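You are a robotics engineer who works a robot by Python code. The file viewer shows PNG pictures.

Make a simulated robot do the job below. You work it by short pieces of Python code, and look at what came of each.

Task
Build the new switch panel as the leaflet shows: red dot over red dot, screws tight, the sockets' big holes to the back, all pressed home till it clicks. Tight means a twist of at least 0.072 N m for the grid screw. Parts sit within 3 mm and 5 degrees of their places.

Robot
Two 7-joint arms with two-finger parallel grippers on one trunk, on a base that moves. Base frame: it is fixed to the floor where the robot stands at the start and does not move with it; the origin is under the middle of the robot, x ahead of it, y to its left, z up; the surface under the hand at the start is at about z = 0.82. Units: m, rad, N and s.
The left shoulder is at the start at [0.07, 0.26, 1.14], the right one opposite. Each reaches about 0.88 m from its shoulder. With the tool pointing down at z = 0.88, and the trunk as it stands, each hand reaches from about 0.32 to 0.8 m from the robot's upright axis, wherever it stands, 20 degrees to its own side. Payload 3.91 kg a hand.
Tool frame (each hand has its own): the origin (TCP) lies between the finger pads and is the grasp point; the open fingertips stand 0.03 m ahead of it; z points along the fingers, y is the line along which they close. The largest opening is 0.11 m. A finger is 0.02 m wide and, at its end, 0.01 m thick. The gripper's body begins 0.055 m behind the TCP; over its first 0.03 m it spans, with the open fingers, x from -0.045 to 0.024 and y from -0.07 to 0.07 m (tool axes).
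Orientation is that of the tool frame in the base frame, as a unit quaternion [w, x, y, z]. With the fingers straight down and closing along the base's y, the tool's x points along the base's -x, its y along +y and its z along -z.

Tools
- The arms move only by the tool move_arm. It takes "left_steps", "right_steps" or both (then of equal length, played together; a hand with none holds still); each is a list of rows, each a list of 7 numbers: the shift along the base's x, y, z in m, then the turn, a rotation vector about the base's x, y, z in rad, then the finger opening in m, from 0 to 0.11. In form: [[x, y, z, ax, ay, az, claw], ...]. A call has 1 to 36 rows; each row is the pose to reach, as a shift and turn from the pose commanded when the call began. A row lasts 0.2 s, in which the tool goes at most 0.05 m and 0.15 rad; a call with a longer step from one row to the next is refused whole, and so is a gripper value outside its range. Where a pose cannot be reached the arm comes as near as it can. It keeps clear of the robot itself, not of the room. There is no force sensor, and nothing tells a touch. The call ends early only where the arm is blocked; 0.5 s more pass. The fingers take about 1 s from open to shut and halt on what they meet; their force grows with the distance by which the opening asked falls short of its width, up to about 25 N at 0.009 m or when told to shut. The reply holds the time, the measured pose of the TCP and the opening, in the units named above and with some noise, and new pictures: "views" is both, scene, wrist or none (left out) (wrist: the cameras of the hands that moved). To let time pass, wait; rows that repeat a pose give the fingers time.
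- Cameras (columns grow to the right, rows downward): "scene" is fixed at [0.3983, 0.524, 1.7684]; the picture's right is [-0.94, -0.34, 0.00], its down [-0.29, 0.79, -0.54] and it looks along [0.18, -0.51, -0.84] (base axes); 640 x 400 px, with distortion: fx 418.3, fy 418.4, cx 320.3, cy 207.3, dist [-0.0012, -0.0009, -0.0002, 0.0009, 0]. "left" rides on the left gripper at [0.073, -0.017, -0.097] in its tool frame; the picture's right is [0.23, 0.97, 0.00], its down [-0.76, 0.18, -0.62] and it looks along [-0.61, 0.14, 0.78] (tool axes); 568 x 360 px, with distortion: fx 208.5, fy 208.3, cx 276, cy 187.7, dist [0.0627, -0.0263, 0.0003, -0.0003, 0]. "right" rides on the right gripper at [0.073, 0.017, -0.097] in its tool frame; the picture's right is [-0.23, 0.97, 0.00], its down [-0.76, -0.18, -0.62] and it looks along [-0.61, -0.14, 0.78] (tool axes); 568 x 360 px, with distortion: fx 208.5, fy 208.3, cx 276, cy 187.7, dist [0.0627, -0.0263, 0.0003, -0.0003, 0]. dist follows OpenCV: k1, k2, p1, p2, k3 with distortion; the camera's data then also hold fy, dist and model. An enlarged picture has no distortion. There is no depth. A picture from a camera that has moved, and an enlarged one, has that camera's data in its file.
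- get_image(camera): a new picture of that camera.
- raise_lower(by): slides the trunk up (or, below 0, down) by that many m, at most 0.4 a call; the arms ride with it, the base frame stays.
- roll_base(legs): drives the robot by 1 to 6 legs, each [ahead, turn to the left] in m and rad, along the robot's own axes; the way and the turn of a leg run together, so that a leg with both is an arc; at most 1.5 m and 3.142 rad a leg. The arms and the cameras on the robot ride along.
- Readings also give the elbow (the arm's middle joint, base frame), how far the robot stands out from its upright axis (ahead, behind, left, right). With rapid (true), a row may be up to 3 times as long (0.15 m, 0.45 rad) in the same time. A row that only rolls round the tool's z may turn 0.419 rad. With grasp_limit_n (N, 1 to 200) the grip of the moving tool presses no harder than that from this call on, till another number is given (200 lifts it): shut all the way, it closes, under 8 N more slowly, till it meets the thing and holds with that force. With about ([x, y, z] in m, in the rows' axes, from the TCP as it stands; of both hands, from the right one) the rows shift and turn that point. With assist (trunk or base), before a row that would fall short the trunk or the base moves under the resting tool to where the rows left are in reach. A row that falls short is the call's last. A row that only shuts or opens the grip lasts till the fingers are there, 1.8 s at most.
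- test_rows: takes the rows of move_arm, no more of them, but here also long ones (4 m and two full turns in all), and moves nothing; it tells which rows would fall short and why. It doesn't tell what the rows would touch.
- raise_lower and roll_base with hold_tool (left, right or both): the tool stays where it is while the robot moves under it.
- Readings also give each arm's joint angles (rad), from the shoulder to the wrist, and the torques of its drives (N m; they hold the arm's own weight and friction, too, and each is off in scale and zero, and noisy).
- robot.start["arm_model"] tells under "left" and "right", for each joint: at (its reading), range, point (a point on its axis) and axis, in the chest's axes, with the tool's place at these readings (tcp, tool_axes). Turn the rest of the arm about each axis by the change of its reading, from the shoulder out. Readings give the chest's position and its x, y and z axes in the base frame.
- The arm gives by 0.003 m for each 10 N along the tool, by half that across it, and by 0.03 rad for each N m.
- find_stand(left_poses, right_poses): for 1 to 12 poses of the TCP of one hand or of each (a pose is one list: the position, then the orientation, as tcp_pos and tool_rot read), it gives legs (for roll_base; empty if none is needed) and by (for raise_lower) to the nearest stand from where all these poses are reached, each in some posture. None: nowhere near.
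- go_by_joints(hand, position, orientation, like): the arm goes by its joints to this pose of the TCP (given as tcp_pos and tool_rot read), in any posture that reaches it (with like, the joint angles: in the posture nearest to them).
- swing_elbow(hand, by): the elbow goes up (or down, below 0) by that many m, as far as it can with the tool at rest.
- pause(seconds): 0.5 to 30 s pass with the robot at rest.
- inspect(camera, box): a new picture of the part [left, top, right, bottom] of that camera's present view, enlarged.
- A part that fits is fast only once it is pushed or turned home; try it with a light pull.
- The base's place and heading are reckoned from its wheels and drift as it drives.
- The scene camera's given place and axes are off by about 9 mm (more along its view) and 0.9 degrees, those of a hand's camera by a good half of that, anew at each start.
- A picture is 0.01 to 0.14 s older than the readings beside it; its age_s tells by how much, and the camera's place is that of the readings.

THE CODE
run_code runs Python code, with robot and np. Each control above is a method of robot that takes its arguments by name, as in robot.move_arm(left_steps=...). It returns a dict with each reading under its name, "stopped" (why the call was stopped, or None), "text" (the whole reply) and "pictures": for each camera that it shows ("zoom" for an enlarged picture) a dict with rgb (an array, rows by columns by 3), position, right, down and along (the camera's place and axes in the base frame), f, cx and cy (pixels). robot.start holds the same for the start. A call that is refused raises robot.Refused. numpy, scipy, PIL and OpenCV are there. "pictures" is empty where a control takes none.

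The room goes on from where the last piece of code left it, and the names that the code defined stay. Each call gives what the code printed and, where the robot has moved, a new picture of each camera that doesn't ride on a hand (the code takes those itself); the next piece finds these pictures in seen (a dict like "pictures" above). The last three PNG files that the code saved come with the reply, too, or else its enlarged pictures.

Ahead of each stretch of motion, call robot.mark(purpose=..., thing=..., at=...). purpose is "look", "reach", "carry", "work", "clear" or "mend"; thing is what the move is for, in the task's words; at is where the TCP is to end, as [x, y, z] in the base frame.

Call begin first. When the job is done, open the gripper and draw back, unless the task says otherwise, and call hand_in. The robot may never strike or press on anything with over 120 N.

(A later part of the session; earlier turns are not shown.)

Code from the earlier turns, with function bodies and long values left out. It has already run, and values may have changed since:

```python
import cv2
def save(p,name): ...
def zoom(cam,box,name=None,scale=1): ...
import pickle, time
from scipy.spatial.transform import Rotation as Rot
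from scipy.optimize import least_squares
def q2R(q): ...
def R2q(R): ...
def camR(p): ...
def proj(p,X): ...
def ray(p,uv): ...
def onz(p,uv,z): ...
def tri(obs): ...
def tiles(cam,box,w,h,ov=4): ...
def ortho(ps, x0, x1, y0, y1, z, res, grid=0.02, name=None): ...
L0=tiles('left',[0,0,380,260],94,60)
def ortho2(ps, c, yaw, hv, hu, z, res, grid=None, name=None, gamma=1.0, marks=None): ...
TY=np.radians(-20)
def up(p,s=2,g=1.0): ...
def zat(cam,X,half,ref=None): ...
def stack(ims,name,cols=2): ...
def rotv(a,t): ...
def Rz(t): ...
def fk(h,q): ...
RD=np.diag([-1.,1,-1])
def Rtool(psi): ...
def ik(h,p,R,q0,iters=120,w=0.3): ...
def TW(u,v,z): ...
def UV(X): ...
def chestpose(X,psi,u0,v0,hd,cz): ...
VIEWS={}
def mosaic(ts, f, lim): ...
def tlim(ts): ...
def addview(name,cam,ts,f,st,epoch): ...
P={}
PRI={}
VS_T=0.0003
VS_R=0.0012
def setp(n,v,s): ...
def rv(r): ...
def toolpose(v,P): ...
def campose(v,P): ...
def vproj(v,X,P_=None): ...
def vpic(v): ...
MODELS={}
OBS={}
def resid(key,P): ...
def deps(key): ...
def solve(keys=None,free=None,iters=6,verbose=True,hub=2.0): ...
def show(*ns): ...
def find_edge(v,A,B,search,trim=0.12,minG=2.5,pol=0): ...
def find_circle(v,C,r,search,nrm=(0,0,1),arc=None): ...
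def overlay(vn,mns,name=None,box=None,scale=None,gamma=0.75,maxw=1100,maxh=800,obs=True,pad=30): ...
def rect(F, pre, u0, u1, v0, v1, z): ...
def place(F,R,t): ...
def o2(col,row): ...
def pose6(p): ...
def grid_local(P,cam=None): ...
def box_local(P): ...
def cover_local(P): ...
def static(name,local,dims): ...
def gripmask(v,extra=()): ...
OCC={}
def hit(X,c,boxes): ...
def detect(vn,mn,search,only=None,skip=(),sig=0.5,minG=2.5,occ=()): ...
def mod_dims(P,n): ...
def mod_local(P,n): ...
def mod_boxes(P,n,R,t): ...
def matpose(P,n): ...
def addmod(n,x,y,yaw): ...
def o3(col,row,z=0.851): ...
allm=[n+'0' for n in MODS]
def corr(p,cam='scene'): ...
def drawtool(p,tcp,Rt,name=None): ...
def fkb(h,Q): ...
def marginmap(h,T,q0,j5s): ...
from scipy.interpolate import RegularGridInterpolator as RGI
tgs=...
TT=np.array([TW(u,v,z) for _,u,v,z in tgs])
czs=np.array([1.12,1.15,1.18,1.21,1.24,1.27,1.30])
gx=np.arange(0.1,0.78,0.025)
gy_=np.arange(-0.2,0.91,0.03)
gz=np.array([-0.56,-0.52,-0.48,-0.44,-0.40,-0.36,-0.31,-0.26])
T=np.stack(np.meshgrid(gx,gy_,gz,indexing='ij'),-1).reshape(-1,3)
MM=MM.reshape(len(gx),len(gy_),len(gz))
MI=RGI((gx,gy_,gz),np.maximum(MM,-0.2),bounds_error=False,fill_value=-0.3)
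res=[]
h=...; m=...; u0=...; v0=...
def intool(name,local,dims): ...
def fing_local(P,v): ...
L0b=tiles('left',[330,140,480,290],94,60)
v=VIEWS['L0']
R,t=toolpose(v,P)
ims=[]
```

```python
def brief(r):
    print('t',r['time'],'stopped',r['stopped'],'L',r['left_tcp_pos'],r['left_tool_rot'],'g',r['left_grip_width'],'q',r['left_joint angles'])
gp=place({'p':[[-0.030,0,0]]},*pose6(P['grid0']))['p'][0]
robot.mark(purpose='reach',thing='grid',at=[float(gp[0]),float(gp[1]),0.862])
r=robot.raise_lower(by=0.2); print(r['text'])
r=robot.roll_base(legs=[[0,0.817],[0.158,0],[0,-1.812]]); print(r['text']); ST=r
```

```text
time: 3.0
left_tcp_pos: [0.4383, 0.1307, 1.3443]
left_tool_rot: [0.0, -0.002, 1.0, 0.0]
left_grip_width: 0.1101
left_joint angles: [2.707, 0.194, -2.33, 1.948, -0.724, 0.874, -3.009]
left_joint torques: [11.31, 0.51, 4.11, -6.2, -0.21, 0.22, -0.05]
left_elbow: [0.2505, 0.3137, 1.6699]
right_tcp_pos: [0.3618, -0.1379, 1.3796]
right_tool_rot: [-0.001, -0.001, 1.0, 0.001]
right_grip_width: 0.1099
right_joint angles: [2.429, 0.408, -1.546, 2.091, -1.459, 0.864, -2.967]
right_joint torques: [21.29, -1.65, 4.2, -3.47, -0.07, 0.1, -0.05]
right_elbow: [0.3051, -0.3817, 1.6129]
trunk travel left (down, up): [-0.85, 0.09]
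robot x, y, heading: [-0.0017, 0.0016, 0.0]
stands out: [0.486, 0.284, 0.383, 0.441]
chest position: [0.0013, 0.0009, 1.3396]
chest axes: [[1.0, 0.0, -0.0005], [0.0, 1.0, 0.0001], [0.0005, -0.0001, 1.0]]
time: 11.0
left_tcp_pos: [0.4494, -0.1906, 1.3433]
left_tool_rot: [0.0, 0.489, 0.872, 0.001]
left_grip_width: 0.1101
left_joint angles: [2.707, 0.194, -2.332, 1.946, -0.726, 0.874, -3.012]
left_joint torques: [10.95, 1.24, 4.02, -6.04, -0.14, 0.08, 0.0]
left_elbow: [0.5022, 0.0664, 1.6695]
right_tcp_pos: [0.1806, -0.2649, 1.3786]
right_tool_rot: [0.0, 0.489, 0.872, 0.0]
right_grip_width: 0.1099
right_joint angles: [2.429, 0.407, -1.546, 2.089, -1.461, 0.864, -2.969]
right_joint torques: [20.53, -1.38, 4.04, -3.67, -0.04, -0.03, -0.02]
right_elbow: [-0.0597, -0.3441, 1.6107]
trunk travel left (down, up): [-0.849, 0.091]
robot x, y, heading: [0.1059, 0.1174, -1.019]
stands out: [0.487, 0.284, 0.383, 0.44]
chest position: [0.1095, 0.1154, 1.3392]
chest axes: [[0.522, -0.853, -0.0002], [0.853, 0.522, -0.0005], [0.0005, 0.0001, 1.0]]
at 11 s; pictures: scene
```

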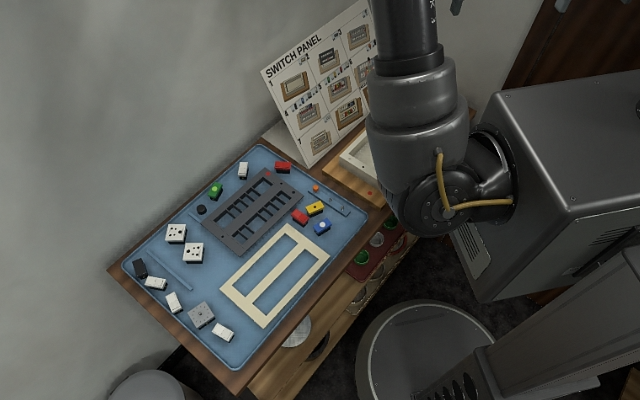

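```python
lib4=r'''
az=np.radians(13.11);tl=np.radians(38.46)
def mount(h):
    s=1 if h=='left' else -1
    rt=np.array([s*np.sin(az),np.cos(az),0]);al=np.array([-np.sin(tl)*np.cos(az),s*np.sin(tl)*np.sin(az),np.cos(tl)])
    return np.stack([rt,np.cross(al,rt),al],1),np.array([0.075*np.cos(az),-s*0.075*np.sin(az),-0.0972])
def tool_from_cam(p,h):
    Rm,tm=mount(h);R=camR(p)@Rm.T;return R,np.array(p['position'])-R@tm
def campose(v,P):
    c=P['c_'+v['cam']];R=v['R0']@rv(c[3:6]);t=v['t0']+v['R0']@c[:3]
    if v['cam']!='scene':
        e=P['v_'+v['name']];E=rv(e[3:]);R=E@R;t=v['tcp']+e[:3]+E@(t-v['tcp'])
    d=P['ep%d'%v['epoch']];R=Rz(d[2])@R;t=Rz(d[2])@t+[d[0],d[1],0]
    return R,t,c[6:9]
def deps(key):
    v=VIEWS[key[0]];d=list(MODELS[key[1]][0])+['c_'+v['cam'],'ep%d'%v['epoch']]
    if v['cam']!='scene': d+=['v_'+key[0]]
    return d
def addview(name,cam,ts,f,st,epoch):
    q=mosaic(ts,f,tlim(ts));q.update(cam=cam,name=name,epoch=0 if cam=='scene' else epoch,R0=camR(q),t0=np.array(q['position']))
    if cam!='scene':
        R,t=tool_from_cam(q,cam)
        q.update(tcp=t,Rt=R,rd=np.array(st[cam+'_tcp_pos']),Rrd=q2R(st[cam+'_tool_rot']),grip=st[cam+'_grip_width'],q=np.array(st[cam+'_joint angles']))
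    VIEWS[name]=q;setp('v_'+name,np.zeros(6),[VS_T]*3+[VS_R]*3 if cam!='scene' else 1e-7)
    if cam!='scene': gripmask(q)
    return q
def snap(name,cam='left',box=None,pts=None,pad=10,f=1100):
    if pts is not None:
        ref=robot.get_image(camera=cam)['pictures'][cam];q=corr(ref,cam);pts=np.array(pts)
        Y=(pts-q['position'])@camR(q);pts=pts[(Y[:,2]>0.01)&(np.hypot(Y[:,0],Y[:,1])<1.9*Y[:,2])]
        uv=proj(q,pts);H,W=ref['rgb'].shape[:2]
        box=[max(0,uv[:,0].min()-pad),max(0,uv[:,1].min()-pad),min(W,uv[:,0].max()+pad),min(H if cam=='scene' else 275,uv[:,1].max()+pad)]
    w,h=(106,66) if cam=='scene' else (94,60);W,H=(640,400) if cam=='scene' else (568,360)
    box=list(box or [0,0,568,270])
    if box[2]-box[0]<w: box[0]=min(max(0,(box[0]+box[2]-w)/2),W-w);box[2]=box[0]+w
    if box[3]-box[1]<h: box[1]=min(max(0,(box[1]+box[3]-h)/2),H-h);box[3]=box[1]+h
    return addview(name,cam,tiles(cam,box,w,h),2500 if cam=='scene' else f,ST,1)
def view(vn,name=None,box=None,maxw=1100,maxh=700,gamma=0.75):
    v=VIEWS[vn];return overlay(vn,[],name,box or [0,0,v['ok'].shape[1],v['ok'].shape[0]],maxw=maxw,maxh=maxh,gamma=gamma)
'''
open('lib4.py','w').write(lib4); exec(lib4)
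for n in('L0','R0'):
    v=VIEWS[n];v['rd']=v['tcp'];v['Rrd']=v['Rt'];v['Rt'],v['tcp']=tool_from_cam(v,v['cam'])
setp('ep1',np.zeros(3),1e-7);setp('ep0',np.zeros(3),[0.01,0.01,0.03])
t0=time.time();snap('L1');snap('R1','right');print(time.time()-t0)
for n,v in VIEWS.items():
    if v['cam']!='scene': print(n,v['tcp'],(v['rd']-v['tcp'])*1000,Rot.from_matrix(v['Rrd']@v['Rt'].T).as_rotvec()*1000,v['Rt'][:,2]*1000)
overlay('L1',['box','grid0','cover0']+allm,'a.png',obs=False,maxh=600);overlay('R1',['box'],'b.png',obs=False,maxh=500,pad=200);
```

```text
40.94154500961304
L0 [0.439  0.1299 1.1448] [ 0.1527  0.1633 -0.2059] [0.5679 0.2147 2.8998] [   0.2139   -0.5682 -999.9998]
R0 [ 0.3611 -0.1373  1.18  ] [-0.4616  0.1894  0.4916] [0.1604 0.0783 1.4821] [    0.0782    -0.1605 -1000.    ]
L1 [ 0.4496 -0.1909  1.3439] [-0.2167  0.287  -0.6211] [ 1.5205 -0.3468 -2.7342] [   0.629     0.2265 -999.9998]
R1 [ 0.1821 -0.265   1.38  ] [-1.515   0.0922 -1.4028] [ 1.2248  0.659  -1.0012] [   0.6596   -1.2244 -999.999 ]
at 11 s; pictures: a.png, b.png
```

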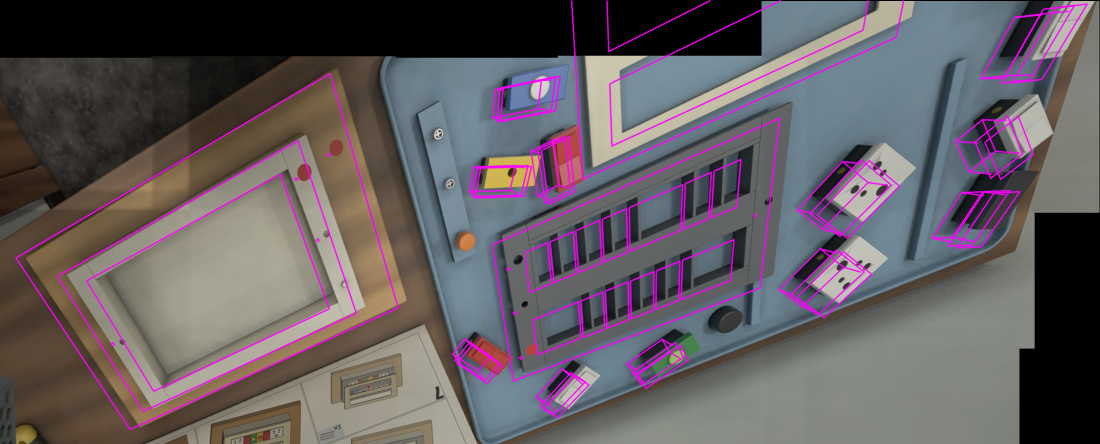

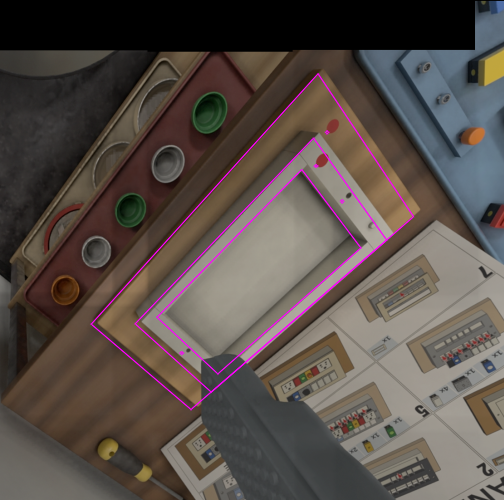

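```python
def redblob(v,X,rad=70):
    c=vproj(v,X);x0,y0=int(c[0]-rad),int(c[1]-rad);I=v['rgb'][y0:y0+2*rad,x0:x0+2*rad].astype(float)
    m=((I[...,0]>1.9*I[...,1])&(I[...,0]>80)&(I[...,2]>0.7*I[...,1])).astype(np.uint8)
    n,l,s,ce=cv2.connectedComponentsWithStats(m);i=1+np.argmin(np.linalg.norm(ce[1:]-rad,axis=1)+1000*(s[1:,4]<60));return ce[i]+[x0,y0]
A=[];B=[]
for vn,mn,k in[('L1','box','bdot'),('L1','box','wdot'),('L1','grid0','gdot'),('R1','box','bdot'),('R1','box','wdot')]:
    v=VIEWS[vn];X=MODELS[mn][1](P,v)[k][0];uv=redblob(v,X);Y=onz(vpic(v),uv,X[2]);A.append(X[:2]);B.append(Y[:2]);print(vn,k,(Y-X)*1000)
A=np.array(A);B=np.array(B)
f=lambda d:(A@Rz(d[2])[:2,:2].T+d[:2]-B).ravel()
d=least_squares(f,np.zeros(3)).x;print(d,f(d)*1000)
P['ep0'][:]=d
def mv(n,iy):
    P[n][:2]=Rz(d[2])[:2,:2]@P[n][:2]+d[:2];P[n][iy]+=d[2];PRI[n][0][:]=P[n]
for n in('box','grid0','cover0'): mv(n,3);PRI[n][0][4:]=0
for n in allm: mv(n,2)
for sr in(10,5,3):
    for vn in('L1','R1'):
        detect(vn,'box',sr,skip=('Wb',))
        if vn=='L1':
            detect(vn,'grid0',sr,only=None if sr<6 else('o','g'));detect(vn,'cover0',sr)
            if sr<4:
                for m in allm: detect(vn,m,sr,sig=0.8,occ=allm)
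    solve(verbose=False)
solve([k for k in OBS if k[0] in('L1','R1')],free=['v_L1','v_R1'])
show('ep0','c_scene','c_left','c_right','md','zm','gd','grid0','cover0','box','v_L0','v_L1','v_R0','v_R1')
```

```text
L1 bdot [1.4477 7.7505 0.    ]
L1 wdot [0.861  7.9353 0.    ]
L1 gdot [-0.0168 12.4149  0.    ]
R1 bdot [2.682 5.915 0.   ]
R1 wdot [2.0731 6.1338 0.    ]
[-0.001  -0.0023  0.0195] [ 0.4495 -0.9561  0.4293 -0.9214  0.6887  0.118  -0.7848  0.8795 -0.7828  0.88  ]
L1/box:15,0.4 L1/grid0:59,0.4 L1/cover0:4,0.4 R1/box:15,0.4 L1/black0:9,0.6 L1/wA0:10,0.5 L1/wB0:6,0.2 L1/s10:10,0.5 L1/s20:11,0.4 L1/green0:9,0.5 L1/wD0:10,0.3 L1/redF0:8,0.3 L1/redN0:10,0.6 L1/yel0:8,0.3 L1/blue0:7,0.7
ep0 [ 0.13 -0.52 15.97] +- [2.02 2.15 1.29]
c_scene [  4.49  -7.56   0.1  -10.58   8.61  12.15   0.95  -0.67   0.71] +- [2.33 2.11 3.68 1.85 2.62 3.05 2.45 1.56 1.67]
c_left [ 1.85 -0.35  8.15 -0.05  0.59 -0.28 -1.01  0.28 -0.99] +- [1.67 1.78 2.54 1.51 2.39 2.86 1.42 0.81 1.27]
c_right [ 1.28 -0.2  -3.4   4.5   6.09 -2.52  0.17  0.57 -0.48] +- [1.87 1.97 2.76 1.68 2.43 2.87 2.17 0.85 1.35]
md [21.9  10.98  8.37 18.85  9.48 28.18 22.49 21.12] +- [0.06 0.04 0.1  0.07 0.06 0.12 0.08 0.09]
zm [825.46] +- [2.54]
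gd [118.24  73.11  23.06   2.29  14.47  53.71 107.21  45.11 -50.01  17.     4.  ] +- [0.29 0.19 0.06 0.04 0.05 0.14 0.25 0.19 0.15 3.   3.  ]
grid0 [ 748.41   39.77  843.72 2782.96    0.5    -0.21] +- [1.81 1.95 2.53 3.61 0.83 1.15]
cover0 [ 625.3   178.24  832.03 -357.15   -0.22   -0.34] +- [1.85 1.91 2.53 3.64 1.08 1.98]
box [ 476.57 -260.33  883.99 -336.07    1.05    0.63] +- [1.9  1.83 2.51 3.6  1.37 1.49]
v_L0 [-0.13 -0.02 -0.21  0.26  0.15  0.22] +- [0.29 0.29 0.28 0.94 0.97 1.06]
v_L1 [ 0.11 -0.1   0.18 -0.28  0.15 -0.22] +- [0.16 0.14 0.13 0.27 0.34 0.1 ]
v_R0 [ 0.14  0.04  0.08  0.26 -1.18 -0.62] +- [0.29 0.29 0.28 0.97 1.01 1.03]
v_R1 [-0.1   0.11 -0.07  1.01  0.81  0.77] +- [0.25 0.27 0.24 0.51 0.47 0.57]
at 11 s; pictures: none, as the robot has not moved
```

```python
lib5=r'''
def Rt_(psi,tilt=(0,0)): return rv([tilt[0],tilt[1],0])@Rz(psi)@RD
def wp(p=None,psi=None,g=None,tilt=None,dz=0,base=None):
    b=base if base is not None else CMD
    return np.r_[(b[:3] if p is None else np.array(p,float))+[0,0,dz],b[3] if psi is None else psi,b[4:6] if tilt is None else tilt,b[6] if g is None else g]
def plan(ws,v=0.04,w=0.14,rnd=0.03,start=None,ease=True,nmin=1):
    # ws: waypoints [x,y,z,psi,tx,ty,grip]; corners rounded; returns list of poses
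    W=[np.array(CMD if start is None else start)]+[np.array(x,float) for x in ws]
    cost=lambda a,b:max(np.linalg.norm(b[:3]-a[:3])/v,np.linalg.norm(b[3:6]-a[3:6])/w,1e-6)
    path=[W[0]]
    for i in range(1,len(W)-1):
        a,b,c=W[i-1],W[i],W[i+1];fa=min(0.45,rnd/max(np.linalg.norm(b[:3]-a[:3]),1e-6));fc=min(0.45,rnd/max(np.linalg.norm(c[:3]-b[:3]),1e-6))
        p0=b+(a-b)*fa;p2=b+(c-b)*fc
        path+=[(1-s)**2*p0+2*s*(1-s)*b+s*s*p2 for s in np.linspace(0,1,7)]
    path.append(W[-1]);path=np.array(path)
    T=np.r_[0,np.cumsum([cost(path[i],path[i+1]) for i in range(len(path)-1)])]
    n=max(nmin,int(np.ceil(T[-1]+(1.5 if ease and T[-1]>1 else 0))))
    while True:
        wt=np.ones(n)
        if ease and n>=3: wt[0]=0.5;wt[-1]=0.35
        if ease and n>=5: wt[-2]=0.75
        if T[-1]/wt.sum()<=1.03: break
        n+=1
    ts=np.cumsum(wt)/wt.sum()*T[-1]
    return [np.array([np.interp(t,T,path[:,k]) for k in range(7)]) for t in ts]
def torows(ps,start=None):
    c=CMD if start is None else start;R0=Rt_(c[3],c[4:6]);rows=[]
    for p in ps:
        if np.allclose(p[4:6],c[4:6]) and np.allclose(c[4:6],0): r=np.array([0,0,p[3]-c[3]])
        else: r=Rot.from_matrix(Rt_(p[3],p[4:6])@R0.T).as_rotvec()
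        rows.append([float(x) for x in np.r_[p[:3]-c[:3],r,np.clip(p[6],0,0.11)]])
    return rows
def test(ps):
    ps=list(ps)
    if len(ps)>36: ps=[ps[int(round(i))] for i in np.linspace(0,len(ps)-1,36)]
    return robot.test_rows(left_steps=torows(ps))['text']
LOG=[]
def run(ps,quiet=False,**kw):
    global CMD,ST
    for i in range(0,len(ps),36):
        part=ps[i:i+36];r=robot.move_arm(left_steps=torows(part),views='wrist',**kw);ST=r;CMD=np.array(part[-1])
        R,t=tool_from_cam(r['pictures']['left'],'left')
        e=(t-CMD[:3])*1000;er=Rot.from_matrix(R@Rt_(CMD[3],CMD[4:6]).T).as_rotvec()*1000
        LOG.append(dict(cmd=CMD.copy(),t=t,R=R,rd=np.array(r['left_tcp_pos']),Rrd=q2R(r['left_tool_rot']),q=np.array(r['left_joint angles']),tau=np.array(r['left_joint torques']),g=r['left_grip_width'],time=r['time'],e=e,er=er))
        if not quiet or r['stopped']: print('t%.1f err mm'%r['time'],e.round(2),'mrad',er.round(1),'g',r['left_grip_width'],'q',np.round(r['left_joint angles'],2),'tau7',r['left_joint torques'][6],'cz %.3f'%r['chest position'][2],'STOP '+str(r['stopped']) if r['stopped'] else '')
        if r['stopped']: print(r['text']);raise RuntimeError('stopped')
    return r
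def go(ws,quiet=False,v=0.04,w=0.14,rnd=0.03,nmin=1,**kw): return run(plan(ws,v,w,rnd,nmin=nmin),quiet,**kw)
def mark(purpose,thing,at): robot.mark(purpose=purpose,thing=thing,at=[round(float(x),4) for x in at[:3]])
def L2W(name,p): R,t=pose6(P[name]);return R@np.array(p,float)+t
'''
open('lib5.py','w').write(lib5); exec(lib5)
v=VIEWS['L1'];CMD=np.r_[v['tcp'],np.arctan2(-v['Rt'][1,0],-v['Rt'][0,0]),0,0,0.11];print(CMD,np.degrees(CMD[3]))
gy0=P['grid0'][3]
gp=L2W('grid0',[-0.031,0,0]);print(gp,UV(gp))
W2=wp(gp+[0,0,0.03+0.045],gy0)
W1=wp(CMD[:3]+(W2[:3]-CMD[:3])*[0.7,0.7,0.62],CMD[3]+(gy0-CMD[3])*0.58)
ps=plan([W1])+plan([W2],start=W1)+plan([wp(gp+[0,0,0.02],base=W2)],start=W2)
print(len(ps),test(ps))
bp=L2W('box',[-0.031,0,0.004])
ps2=ps+plan([wp(dz=0.03,base=W2),wp(bp+[0,0,0.08],P['box'][3]),wp(bp+[0,0,0.02],P['box'][3])],start=ps[-1])
print(test(ps2[::2]))
```

```text
[ 0.4496 -0.1909  1.3439 -1.0194  0.      0.      0.11  ] -58.40897700136317
[0.7774 0.0289 0.8437] [0.293  0.7207]
34 every row is in reach
every row is in reach
at 11 s; pictures: scene
```

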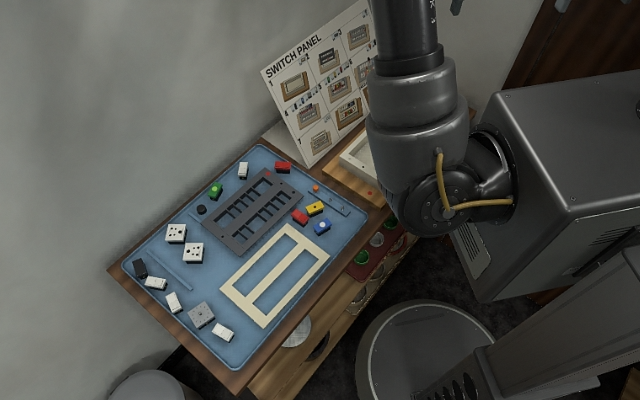

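```python
TY=np.radians(-20)+P['ep0'][2];ev=np.array([np.cos(TY),np.sin(TY),0]);eu=np.array([-np.sin(TY),np.cos(TY),0])
mark('reach','grid',gp+[0,0,0.02])
go([W1])
def allpts(ms): return np.concatenate([np.concatenate([np.array(x) for x in MODELS[m][1](P,VIEWS['L1']).values()]) for m in ms])
snap('L2');print(VIEWS['L2']['rgb'].shape,ST['right_elbow'],ST['right_tcp_pos'])
overlay('L2',['box','grid0','cover0']+allm,'a.png',obs=False,maxh=700);
```

```text
t15.2 err mm [ 1.19 -1.6   1.01] mrad [ 0.7  4.2 -0.4] g 0.1101 q [ 2.06  1.01 -2.26  2.09 -1.21  0.09 -1.5 ] tau7 -0.03 cz 1.341 
(1503, 3164, 3) [-0.0594, -0.3441, 1.6144] [0.1802, -0.2651, 1.3786]
at 15 s; pictures: scene, a.png
```

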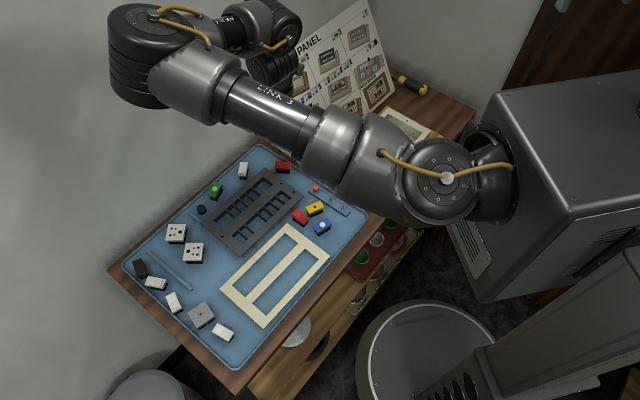

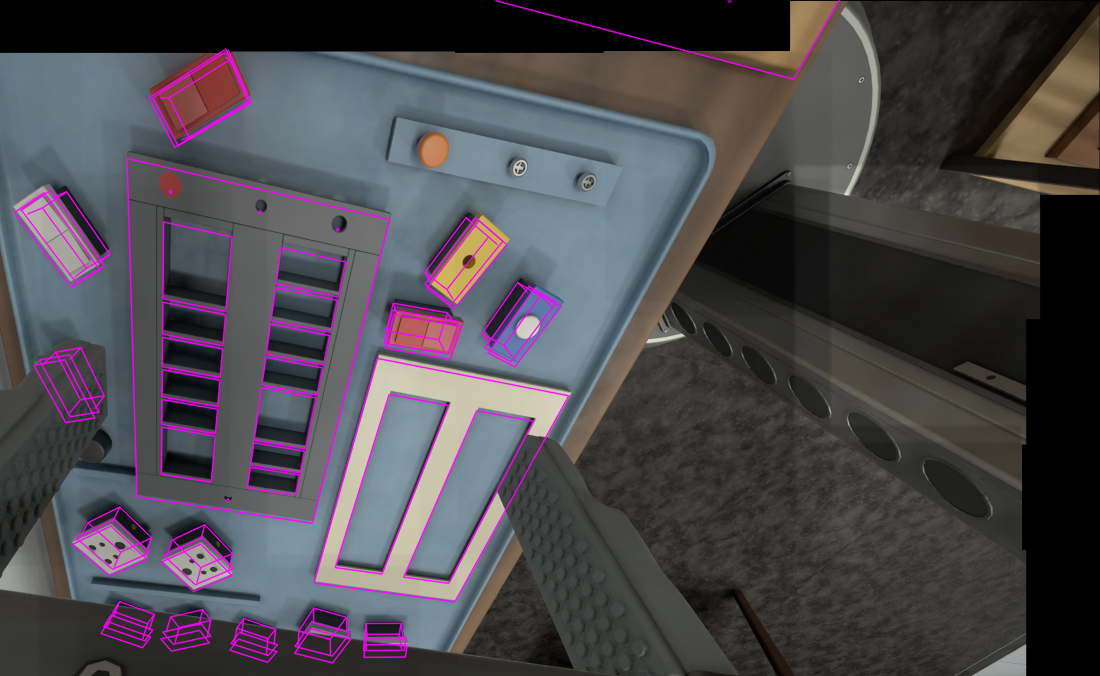

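```python
def fing_local(P,v):
    F={};g=v['grip']/2;e,zt,hw,e2=P['fd']
    for s,n in((1,'p'),(-1,'m')):
        y=s*(g+e)
        F[n+'tip']=[[-0.007,y,zt],[0.007,y,zt]];F[n+'f']=[[-hw,y,0.026],[-hw,y,-0.01]]
        F[n+'o']=[[hw,y+s*0.0008,zt+e2],[hw,y+s*0.0045,zt+e2]]
    return F
setp('fd',[0.001,0.03,0.01,0.0],[0.0005,0.0005,0.0005,0.0003]);intool('fing',fing_local,['fd'])
def detfing(vn,sr=5):
    v=VIEWS[vn];m=v.pop('mask');detect(vn,'fing',sr,sig=1.0,only=('ptip','mtip','pf','mf'));v['mask']=m
def loose(vn,k):
    PRI['v_'+vn]=(np.zeros(6),np.array([VS_T]*3+[VS_R]*3)*k)
def register(vn,big,small=(),srs=(25,10),occ=None,vb=True):
    occ=list(small) if occ is None else occ
    loose(vn,20)
    for sr in srs:
        for m in big: detect(vn,m,sr,only=('o','g','b','i') if sr>6 else None,skip=('Wb',),occ=occ)
        solve([(vn,m) for m in big],free=['v_'+vn],verbose=False,hub=max(2,sr/2),iters=8)
    for sr in(4,2.5):
        for m in big: detect(vn,m,sr,skip=('Wb',),occ=occ)
        for m in small: detect(vn,m,sr+1,sig=0.8,occ=occ)
        solve([(vn,m) for m in list(big)+list(small)],free=['v_'+vn],verbose=False)
    if vb: print(vn,'raw view offset',(P['v_'+vn]*1000).round(2))
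    loose(vn,1)
def fitrep(vn): print(vn,' '.join('%s:%d,%.1f'%(k[1],len(OBS[k]),np.median(abs(resid(k,P)))*1.48) for k in OBS if k[0]==vn and OBS[k]))
register('L2',['grid0','cover0'],allm)
for vn in('L0','L1','L2'): detfing(vn,8)
solve(verbose=False,iters=10);fitrep('L2')
show('ep0','c_left','fd','md','zm','gd','grid0','cover0','box','v_L0','v_L1','v_L2')
```

```text
L2 raw view offset [ 1.58  2.77 -0.94  0.91  0.55  0.62]
L2 grid0:60,0.6 cover0:12,0.4 s10:8,0.3 s20:7,0.4 wD0:8,0.3 redF0:5,0.6 redN0:9,0.8 yel0:9,0.6 blue0:9,1.1 fing:3,7.3
ep0 [-2.16 -3.57 15.98] +- [0.8  0.86 1.17]
c_left [ 1.05  0.23  9.91 -1.1   3.43 -4.11  0.11  0.15 -0.28] +- [0.25 0.48 0.92 1.25 1.48 1.34 1.22 0.56 1.04]
fd [ 0.86 30.   10.2   0.  ] +- [0.34 0.49 0.42 0.3 ]
md [21.81 10.93  8.4  18.77  9.48 28.14 22.39 21.  ] +- [0.04 0.03 0.08 0.05 0.05 0.1  0.06 0.07]
zm [826.03] +- [1.01]
gd [117.75  72.93  22.97   2.25  14.38  53.58 106.81  44.96 -49.9   17.     4.  ] +- [0.19 0.12 0.04 0.03 0.03 0.08 0.17 0.13 0.11 3.   3.  ]
grid0 [ 747.18   38.51  844.24 2787.64    0.8     0.78] +- [0.41 0.56 1.   1.92 0.67 0.82]
cover0 [ 623.93  175.88  832.55 -352.69    0.02   -0.73] +- [0.49 0.6  1.01 1.94 0.8  1.2 ]
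box [ 477.69 -261.69  884.32 -331.75    1.04    0.96] +- [0.49 0.4  1.02 1.96 1.28 1.46]
v_L0 [-0.15 -0.02  0.05  0.35 -0.   -0.03] +- [0.29 0.28 0.24 0.79 0.82 1.03]
v_L1 [ 0.   -0.15  0.15 -0.14  0.22 -0.51] +- [0.27 0.28 0.27 0.83 0.81 0.79]
v_L2 [ 0.12  0.07 -0.22  0.11  0.24  0.25] +- [0.28 0.29 0.25 0.88 0.85 0.8 ]
at 15 s; pictures: none, as the robot has not moved
```

```python
gy0=P['grid0'][3];gp=L2W('grid0',[-0.031,0,0])
W2=wp(gp+[0,0,0.03+0.035],gy0)
go([W2])
snap('L3')
overlay('L3',['grid0','cover0','fing']+allm,'a.png',obs=False,maxh=700,box=[0,0,3200,1500]);
```

```text
t18.2 err mm [0.73 0.59 0.22] mrad [1.4 1.6 4.6] g 0.1101 q [ 1.53  1.15 -2.16  1.65 -0.95 -0.06 -0.42] tau7 -0.04 cz 1.338
at 18 s; pictures: scene, a.png
```

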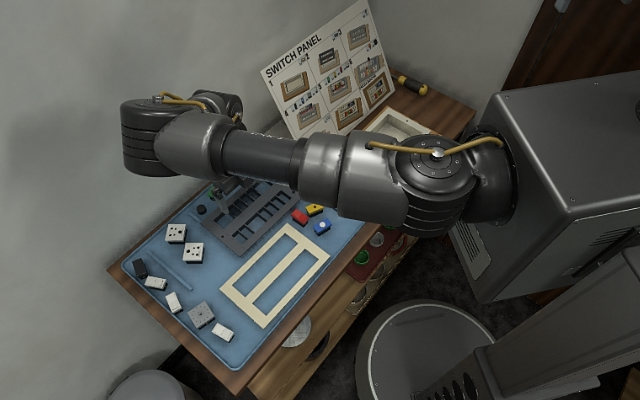

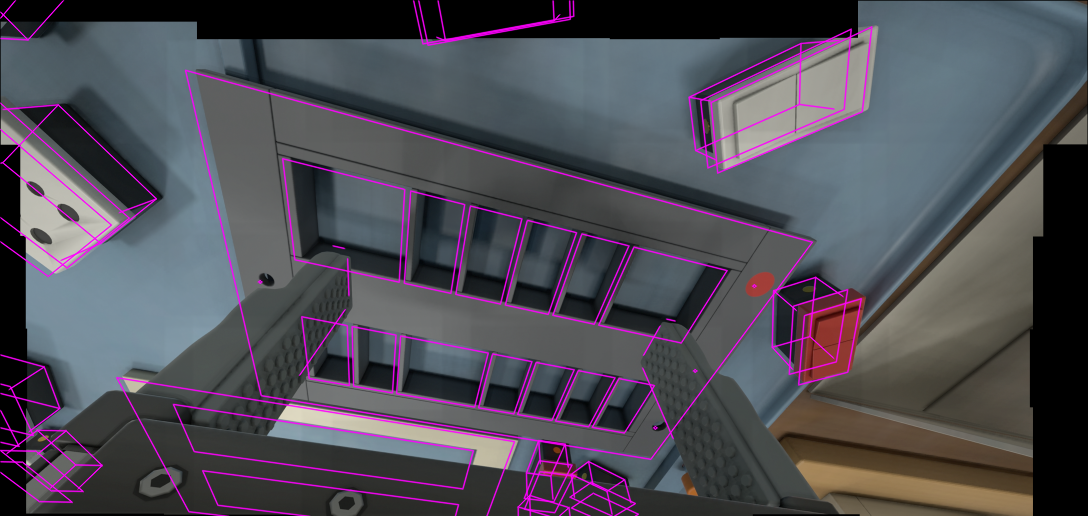

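```python
register('L3',['grid0'],['wD0','redF0','s20'])
detfing('L3',8)
solve(verbose=False,iters=10);fitrep('L3');fitrep('L2');fitrep('L1');fitrep('L0')
show('ep0','c_left','fd','md','zm','gd','grid0','cover0','box','v_L0','v_L1','v_L2','v_L3')
ims=[]
for vn in('L2','L3'):
    v=VIEWS[vn];R,t=toolpose(v,P)
    for s in(-1,1):
        c=vproj(v,R@[0,s*0.055,0.02]+t);ims.append(overlay(vn,['fing'],box=[c[0]-150,c[1]-200,c[0]+150,c[1]+200],scale=1,gamma=0.5))
stack(ims,'a.png',4)
```

```text
L3 raw view offset [-0.21  2.62  0.96 -0.36 -0.97  0.14]
L3 grid0:52,0.9 wD0:10,0.7 redF0:10,1.0 s20:9,0.6 fing:3,0.5
L2 grid0:60,0.7 cover0:12,0.3 s10:8,0.3 s20:7,0.4 wD0:8,0.5 redF0:5,1.2 redN0:9,0.6 yel0:9,0.9 blue0:9,1.0 fing:3,7.4
L1 box:15,0.3 grid0:59,0.5 cover0:4,0.5 black0:9,0.7 wA0:10,0.4 wB0:6,0.3 s10:10,0.5 s20:11,0.5 green0:9,0.5 wD0:10,0.4 redF0:8,0.3 redN0:10,0.5 yel0:8,0.6 blue0:7,0.9 fing:3,0.6
L0 grid0:44,0.5 cover0:12,0.4 box:11,0.8 wB0:3,0.5 reg0:11,0.2 wC0:10,0.2 redN0:9,0.5 blue0:8,0.3 fing:4,1.2
ep0 [-0.74 -3.34 15.34] +- [0.6  0.79 1.12]
c_left [ 1.45  0.51  8.56 -1.66  0.89 -1.45  0.9   0.51  0.61] +- [0.2  0.46 0.72 0.99 1.1  1.02 0.91 0.37 0.8 ]
fd [ 1.43 30.02 10.5   0.  ] +- [0.3  0.49 0.39 0.3 ]
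md [21.78 10.9   8.47 18.71  9.49 28.21 22.35 20.98] +- [0.03 0.02 0.06 0.03 0.03 0.07 0.05 0.06]
zm [826.6] +- [0.79]
gd [117.68  72.94  22.96   2.23  14.33  53.55 106.78  44.94 -49.88  17.     4.  ] +- [0.11 0.07 0.02 0.02 0.02 0.05 0.1  0.11 0.08 3.   3.  ]
grid0 [ 747.73   36.79  844.99 2783.19   -0.1     0.44] +- [0.25 0.26 0.78 1.37 0.36 0.56]
cover0 [ 625.18  174.64  833.15 -357.16   -0.55   -0.99] +- [0.37 0.31 0.79 1.42 0.79 1.18]
box [ 477.03 -262.09  885.2  -336.12    0.46    0.76] +- [0.39 0.34 0.81 1.42 1.24 1.44]
v_L0 [-0.11 -0.04 -0.22  0.22 -0.02 -0.06] +- [0.29 0.28 0.22 0.74 0.77 1.02]
v_L1 [-0.08 -0.31  0.14 -0.78 -0.25 -1.22] +- [0.26 0.28 0.26 0.75 0.72 0.65]
v_L2 [ 0.39 -0.6  -0.47 -0.56  0.26 -0.38] +- [0.24 0.25 0.19 0.79 0.76 0.66]
v_L3 [-0.2   0.9   0.52 -0.68  0.08 -0.47] +- [0.27 0.24 0.23 0.7  0.8  0.67]
at 18 s; pictures: a.png
```

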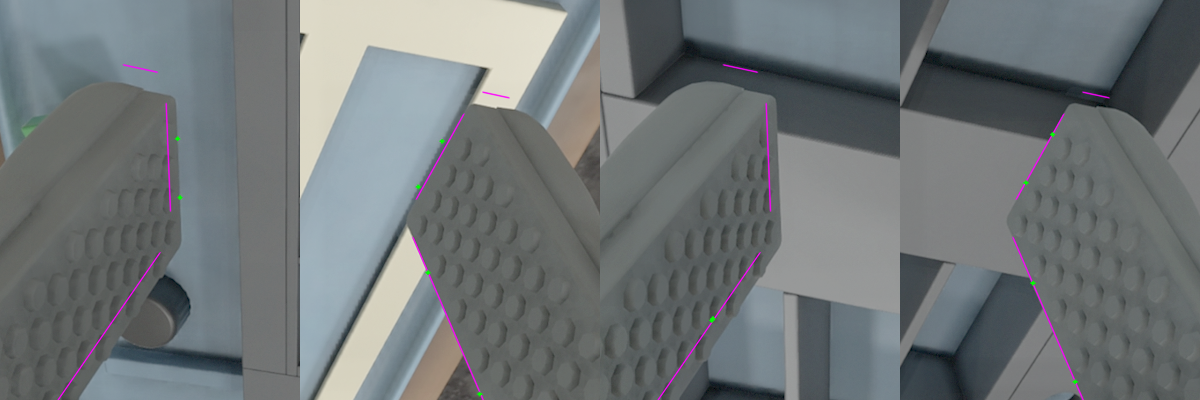

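```python
def edge_px(v,a,b,sr=4):
    q=vpic(v);A=q['position']+0.1*ray(q,a);B=q['position']+0.1*ray(q,b);m=v.pop('mask',None)
    e=find_edge(v,A,B,sr,trim=0.05,minG=1.5)
    if m is not None: v['mask']=m
    return e
v=VIEWS['L3'];R,t=toolpose(v,P);org={}
for s,n in((-1,'m'),(1,'p')):
    c=vproj(v,R@[0,s*0.055,0.02]+t);org[n]=np.array([int(c[0]-150),int(c[1]-200)])
man={'mtip':((176,108),(181,238)),'mo':((146,91),(171,96)),'ptip':((166,111),(109,214)),'po':((176,103),(197,107)),'pf':((112,235),(182,398))}
for vn in('L0','L1','L2','L3'):
    w=VIEWS[vn];sh=np.array([w['cx']-v['cx'],w['cy']-v['cy']]);ob={}
    for k,(a,b) in man.items():
        e=edge_px(w,org[k[0]]+a+sh,org[k[0]]+b+sh)
        if e: ob[k]=(e[0],1.0)
    OBS[(vn,'fing')]=ob;print(vn,{k:(o[0].mean(0)-sh-org[k[0]]).round(1) for k,o in ob.items()})
VS_T=0.0005
for vn in VIEWS:
    if vn[0]!='S': loose(vn,1)
solve(verbose=False,iters=6,hub=30);solve(verbose=False,iters=6)
fitrep('L3');print(resid(('L3','fing'),P).round(1))
show('ep0','c_left','fd','md','zm','gd','grid0','cover0','box','v_L0','v_L1','v_L2','v_L3')
ims=[]
for vn in('L2','L3'):
    v=VIEWS[vn];R,t=toolpose(v,P)
    for s in(-1,1):
        c=vproj(v,R@[0,s*0.055,0.02]+t);ims.append(overlay(vn,['fing'],box=[c[0]-150,c[1]-200,c[0]+150,c[1]+200],scale=1,gamma=0.5))
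stack(ims,'a.png',4)
```

```text
L0 {'mtip': array([178.3, 171.5]), 'mo': array([157.4,  92.6]), 'ptip': array([137.2, 161.2]), 'po': array([184.3, 105. ]), 'pf': array([143.3, 309. ])}
L1 {'mtip': array([178.5, 171.5]), 'mo': array([157.4,  92.5]), 'ptip': array([137.2, 161.2]), 'po': array([184.3, 105.1]), 'pf': array([143.2, 309.1])}
L2 {'mtip': array([178.5, 171.5]), 'mo': array([157.4,  92.5]), 'ptip': array([136.7, 161. ]), 'po': array([184.2, 105.2]), 'pf': array([143.2, 309.1])}
L3 {'mtip': array([178.6, 171.5]), 'mo': array([157.5,  92.2]), 'ptip': array([134.5, 165.7]), 'po': array([184.3, 104.8]), 'pf': array([147.8, 320.1])}
L3 grid0:52,0.9 wD0:10,0.7 redF0:10,0.9 s20:9,0.8 fing:5,0.3
[ 0.3 -0.2  0.2  0.2 -0.1  0.1 -0.2 -0.3  0.9 -0.5]
ep0 [ 0.96 -1.5  15.58] +- [0.67 0.89 1.13]
c_left [ 1.45 -0.68  8.48 -1.49 -2.39  3.48  0.5   0.17  0.34] +- [0.13 0.34 0.78 1.05 0.78 0.47 1.01 0.38 0.89]
fd [ 0.57 29.96  9.69 -0.09] +- [0.26 0.49 0.1  0.29]
md [21.82 10.92  8.48 18.74  9.51 28.26 22.4  21.02] +- [0.03 0.02 0.06 0.04 0.03 0.08 0.05 0.06]
zm [825.4] +- [0.78]
gd [117.92  73.08  23.     2.24  14.35  53.64 106.99  45.01 -49.97  17.     4.  ] +- [0.15 0.1  0.03 0.02 0.02 0.07 0.14 0.12 0.09 3.   3.  ]
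grid0 [ 748.57   36.49  843.82 2777.92   -0.06    0.34] +- [0.35 0.35 0.77 0.88 0.37 0.57]
cover0 [ 626.49  175.27  832.01 -362.29   -0.23   -0.9 ] +- [0.37 0.44 0.78 0.97 0.79 1.18]
box [ 475.8  -261.57  883.97 -341.28    0.81    0.66] +- [0.41 0.4  0.79 0.99 1.26 1.45]
v_L0 [-0.21 -0.1  -0.17 -0.04 -0.26  0.33] +- [0.46 0.45 0.31 0.74 0.79 1.02]
v_L1 [-0.09 -0.36  0.44 -0.51  0.29 -0.52] +- [0.4  0.42 0.39 0.76 0.76 0.66]
v_L2 [ 0.6   0.1  -0.57  0.06 -0.23  0.21] +- [0.33 0.38 0.28 0.81 0.78 0.67]
v_L3 [-0.28  0.25  0.27 -0.31 -0.35  0.12] +- [0.42 0.34 0.36 0.71 0.8  0.67]
at 18 s; pictures: a.png
```

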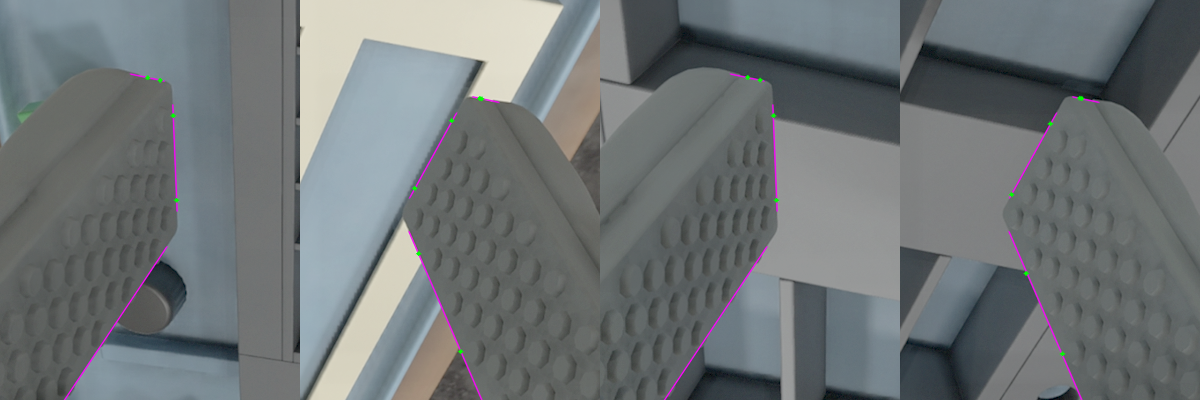

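```python
for i,val in((0,0.118),(1,0.073),(2,0.023),(6,0.107),(7,0.045),(8,-0.05)): PRI['gd'][0][i]=val;PRI['gd'][1][i]=0.00004
solve(verbose=False)
def yawof(R): return np.arctan2(-R[1,0],-R[0,0])
def wrap(a): return (a+np.pi)%(2*np.pi)-np.pi
def bias(vn):
    R,t=toolpose(VIEWS[vn],P);return np.r_[t-CMD[:3],wrap(yawof(R)-CMD[3])]
b=bias('L3');print(b*1000)
gp=L2W('grid0',[-0.029,0,0])+[0,0,0.018]
Wg=wp(gp-b[:3],P['grid0'][3]-b[3])
mark('reach','grid',gp)
go([Wg],v=0.025)
run([wp(g=0.08)])
snap('L4')
overlay('L4',['grid0','fing'],'a.png',obs=False,maxh=700,box=[0,0,3200,1500]);
```

```text
[0.4594 0.8824 0.4627 4.6733]
t19.5 err mm [ 0.44  1.05 -0.89] mrad [2.7 0.7 0.2] g 0.1101 q [ 1.37  1.09 -2.11  1.54 -0.86 -0.07 -0.47] tau7 0.01 cz 1.337 
t20.2 err mm [ 0.62  1.02 -1.09] mrad [2.5 0.8 0.3] g 0.094 q [ 1.37  1.09 -2.11  1.54 -0.85 -0.07 -0.48] tau7 0.03 cz 1.337
at 20 s; pictures: scene, a.png
```

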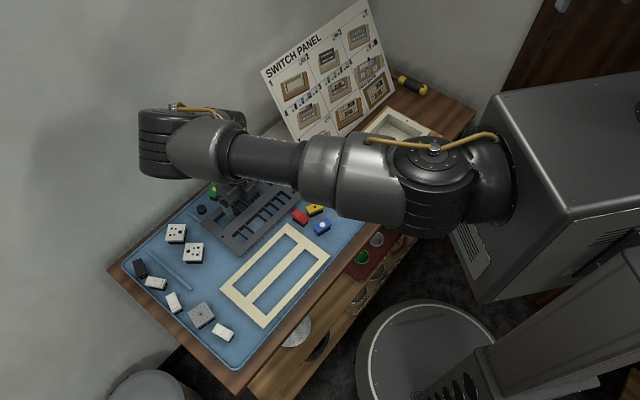

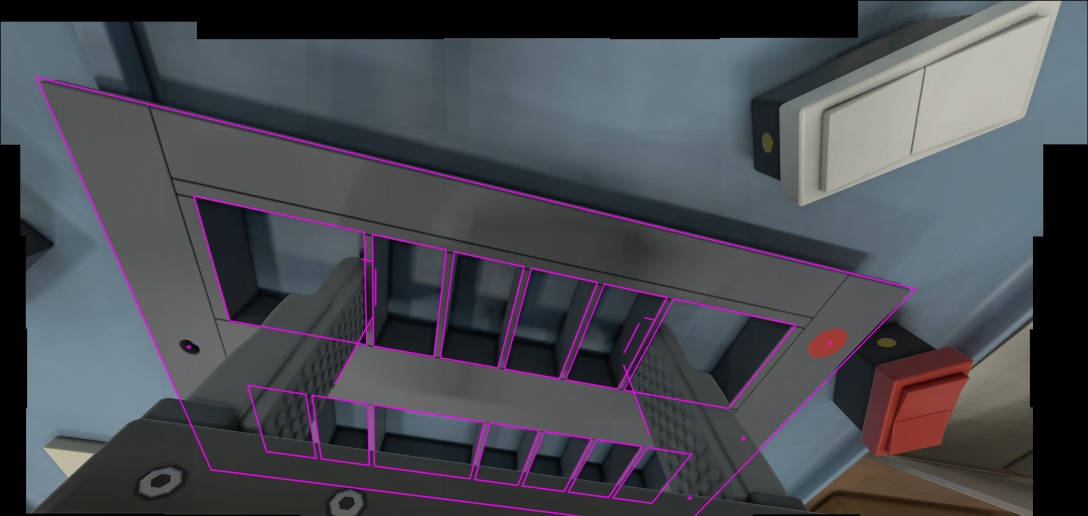

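```python
def held(name,local,dims,boxes=None):
    # pose in the tool frame, written in upright axes (tool turned by RD)
    def ps_(P,v):
        R,t=toolpose(v,P);Rh,th=pose6(P[name]);return R@RD@Rh,R@RD@th+t
    MODELS[name]=([name]+dims,lambda P,v:place(local(P),*ps_(P,v)))
    if boxes: OCC[name]=lambda P,v:boxes(P,*ps_(P,v))
    HP[name]=ps_
HP={}
def toheld(vn,R,t):
    Rt,tt=toolpose(VIEWS[vn],P);Rh=(Rt@RD).T@R;yaw=np.arctan2(Rh[1,0],Rh[0,0]);r=Rot.from_matrix(Rh@Rz(-yaw)).as_rotvec()
    return np.r_[(Rt@RD).T@(t-tt),yaw,r[:2]]
def grid_boxes(P,R,t): return [(R,t,[-0.073,-0.118,-0.004],[0.073,0.118,-0.0002]),(R,t,[-0.0575,-0.0955,-0.018],[0.0575,0.0955,-0.003])]
setp('gridH',toheld('L4',*pose6(P['grid0'])),[0.005,0.005,0.005,0.03,0.05,0.03]);held('gridH',grid_local,['gd'],grid_boxes)
for sr in(6,3):
    detect('L4','gridH',sr);solve([('L4','gridH')],free=['gridH'],verbose=False)
fitrep('L4');show('gridH')
by=P['box'][3]
def tcp_for(name,R,t):
    Rh,th=pose6(P[name]);Ru=R@Rh.T;return Ru@RD,t-Ru@th
Rb,tb=pose6(P['box']);Rq,tq=tcp_for('gridH',Rz(by),tb+[0,0,0.004]);print(tq,np.degrees(yawof(Rq)))
Wa=wp(dz=0.05);Wb=wp(TW(0.25,0.62,0.955),CMD[3]-0.7);Wc=wp(TW(0.06,0.515,0.955),yawof(Rq)+0.7);Wd=wp(tq+[0,0,0.033],yawof(Rq))
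ps=plan([Wa,Wb,Wc,Wd],v=0.035,w=0.13,rnd=0.04)
Rh,th=pose6(P['gridH'])
for p in ps[::2]+[ps[-1]]:
    C=np.array([Rz(p[3])@(Rh@[x,y,-0.004]+th)+p[:3] for x in(-0.073,0.073) for y in(-0.118,0.118)]);uvv=np.array([UV(c) for c in C])
    print(np.round(UV(p),3),round(p[2],3),'maxv %.3f'%uvv[:,1].max(),'maxv right of u=.09: %.3f'%max([0]+[x[1] for x in uvv if x[0]<0.09]),'bottom %.3f'%(C[0,2]-0.0145))
print(len(ps),test(ps))
```

```text
L4 gridH:26,0.7
gridH [ 29.66   0.25 -17.07   3.14  -0.16   3.14] +- [0.02 0.02 0.03 0.3  0.3  0.56]
[ 0.4477 -0.2518  0.9049] -19.73557578940319
[0.277 0.724] 0.878 maxv 0.771 maxv right of u=.09: 0.000 bottom 0.843
[0.27  0.697] 0.922 maxv 0.764 maxv right of u=.09: 0.000 bottom 0.887
[0.26  0.659] 0.939 maxv 0.751 maxv right of u=.09: 0.000 bottom 0.903
[0.245 0.627] 0.95 maxv 0.737 maxv right of u=.09: 0.000 bottom 0.915
[0.222 0.605] 0.955 maxv 0.727 maxv right of u=.09: 0.000 bottom 0.919
[0.195 0.589] 0.955 maxv 0.715 maxv right of u=.09: 0.000 bottom 0.920
[0.166 0.574] 0.955 maxv 0.695 maxv right of u=.09: 0.000 bottom 0.920
[0.138 0.558] 0.955 maxv 0.692 maxv right of u=.09: 0.667 bottom 0.920
[0.11  0.543] 0.955 maxv 0.692 maxv right of u=.09: 0.632 bottom 0.920
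[0.081 0.528] 0.955 maxv 0.684 maxv right of u=.09: 0.684 bottom 0.919
[0.045 0.516] 0.953 maxv 0.669 maxv right of u=.09: 0.669 bottom 0.918
[-0.006  0.511] 0.948 maxv 0.650 maxv right of u=.09: 0.650 bottom 0.912
[-0.061  0.507] 0.941 maxv 0.625 maxv right of u=.09: 0.625 bottom 0.906
[-0.092  0.505] 0.938 maxv 0.609 maxv right of u=.09: 0.609 bottom 0.903
[-0.092  0.505] 0.938 maxv 0.609 maxv right of u=.09: 0.609 bottom 0.903
27 every row is in reach
at 20 s; pictures: scene
```

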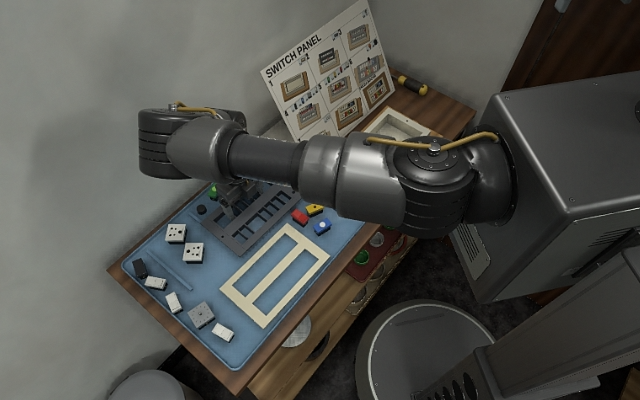

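```python
mark('carry','grid',tq)
go([Wa],v=0.025)
snap('L5',box=[60,20,520,240])
setp('gridH2',P['gridH'],[0.005,0.005,0.005,0.03,0.05,0.1]);held('gridH2',grid_local,['gd'],grid_boxes)
overlay('L5',['gridH2'],'a.png',obs=False,maxh=500);
```

```text
t22.1 err mm [-2.21 -0.26  0.52] mrad [3.2 2.1 1. ] g 0.094 q [ 1.49  1.16 -2.07  1.65 -1.   -0.08 -0.44] tau7 0.01 cz 1.337
at 22 s; pictures: scene, a.png
```

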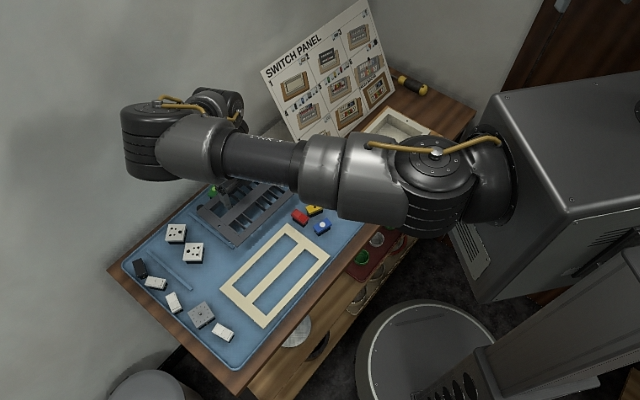

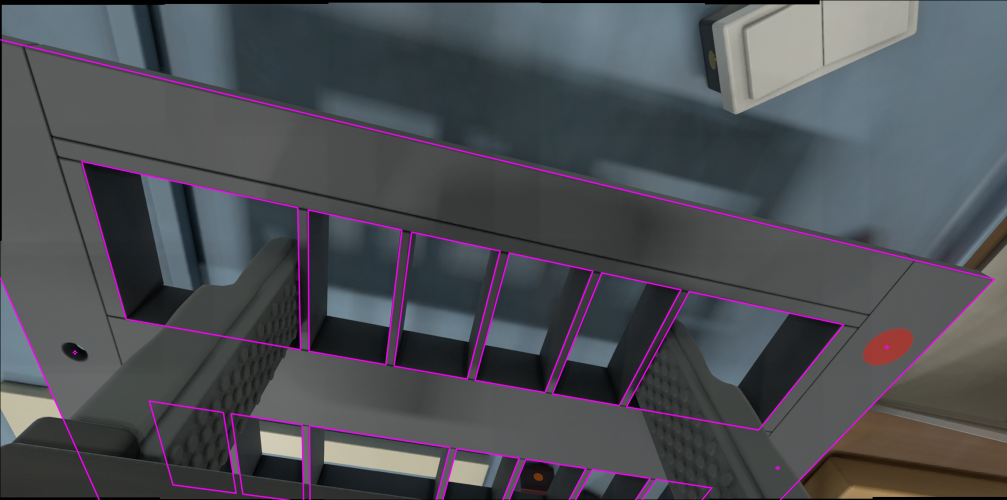

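```python
go([Wb,Wc,Wd],v=0.035,w=0.13,rnd=0.04)
snap('L6')
snap('R6','right',pts=allpts(['box']))
for sr in(6,3):
    detect('L6','gridH2',sr);solve([('L6','gridH2')],free=['gridH2'],verbose=False)
show('gridH2')
overlay('L6',['box'],'a.png',obs=False,maxh=700,box=[0,0,3200,1500]);overlay('R6',['box'],'b.png',obs=False,maxh=500);
```

```text
t28.3 err mm [ 1.09  0.86 -0.15] mrad [ 2.3 -2.   2.8] g 0.094 q [ 1.54  0.18 -2.05  1.64 -1.09 -0.06 -2.58] tau7 0.0 cz 1.340 
gridH2 [ 29.63   0.13 -17.09   3.66   1.06   2.89] +- [0.02 0.02 0.03 0.3  0.33 0.56]
at 28 s; pictures: scene, a.png, b.png
```

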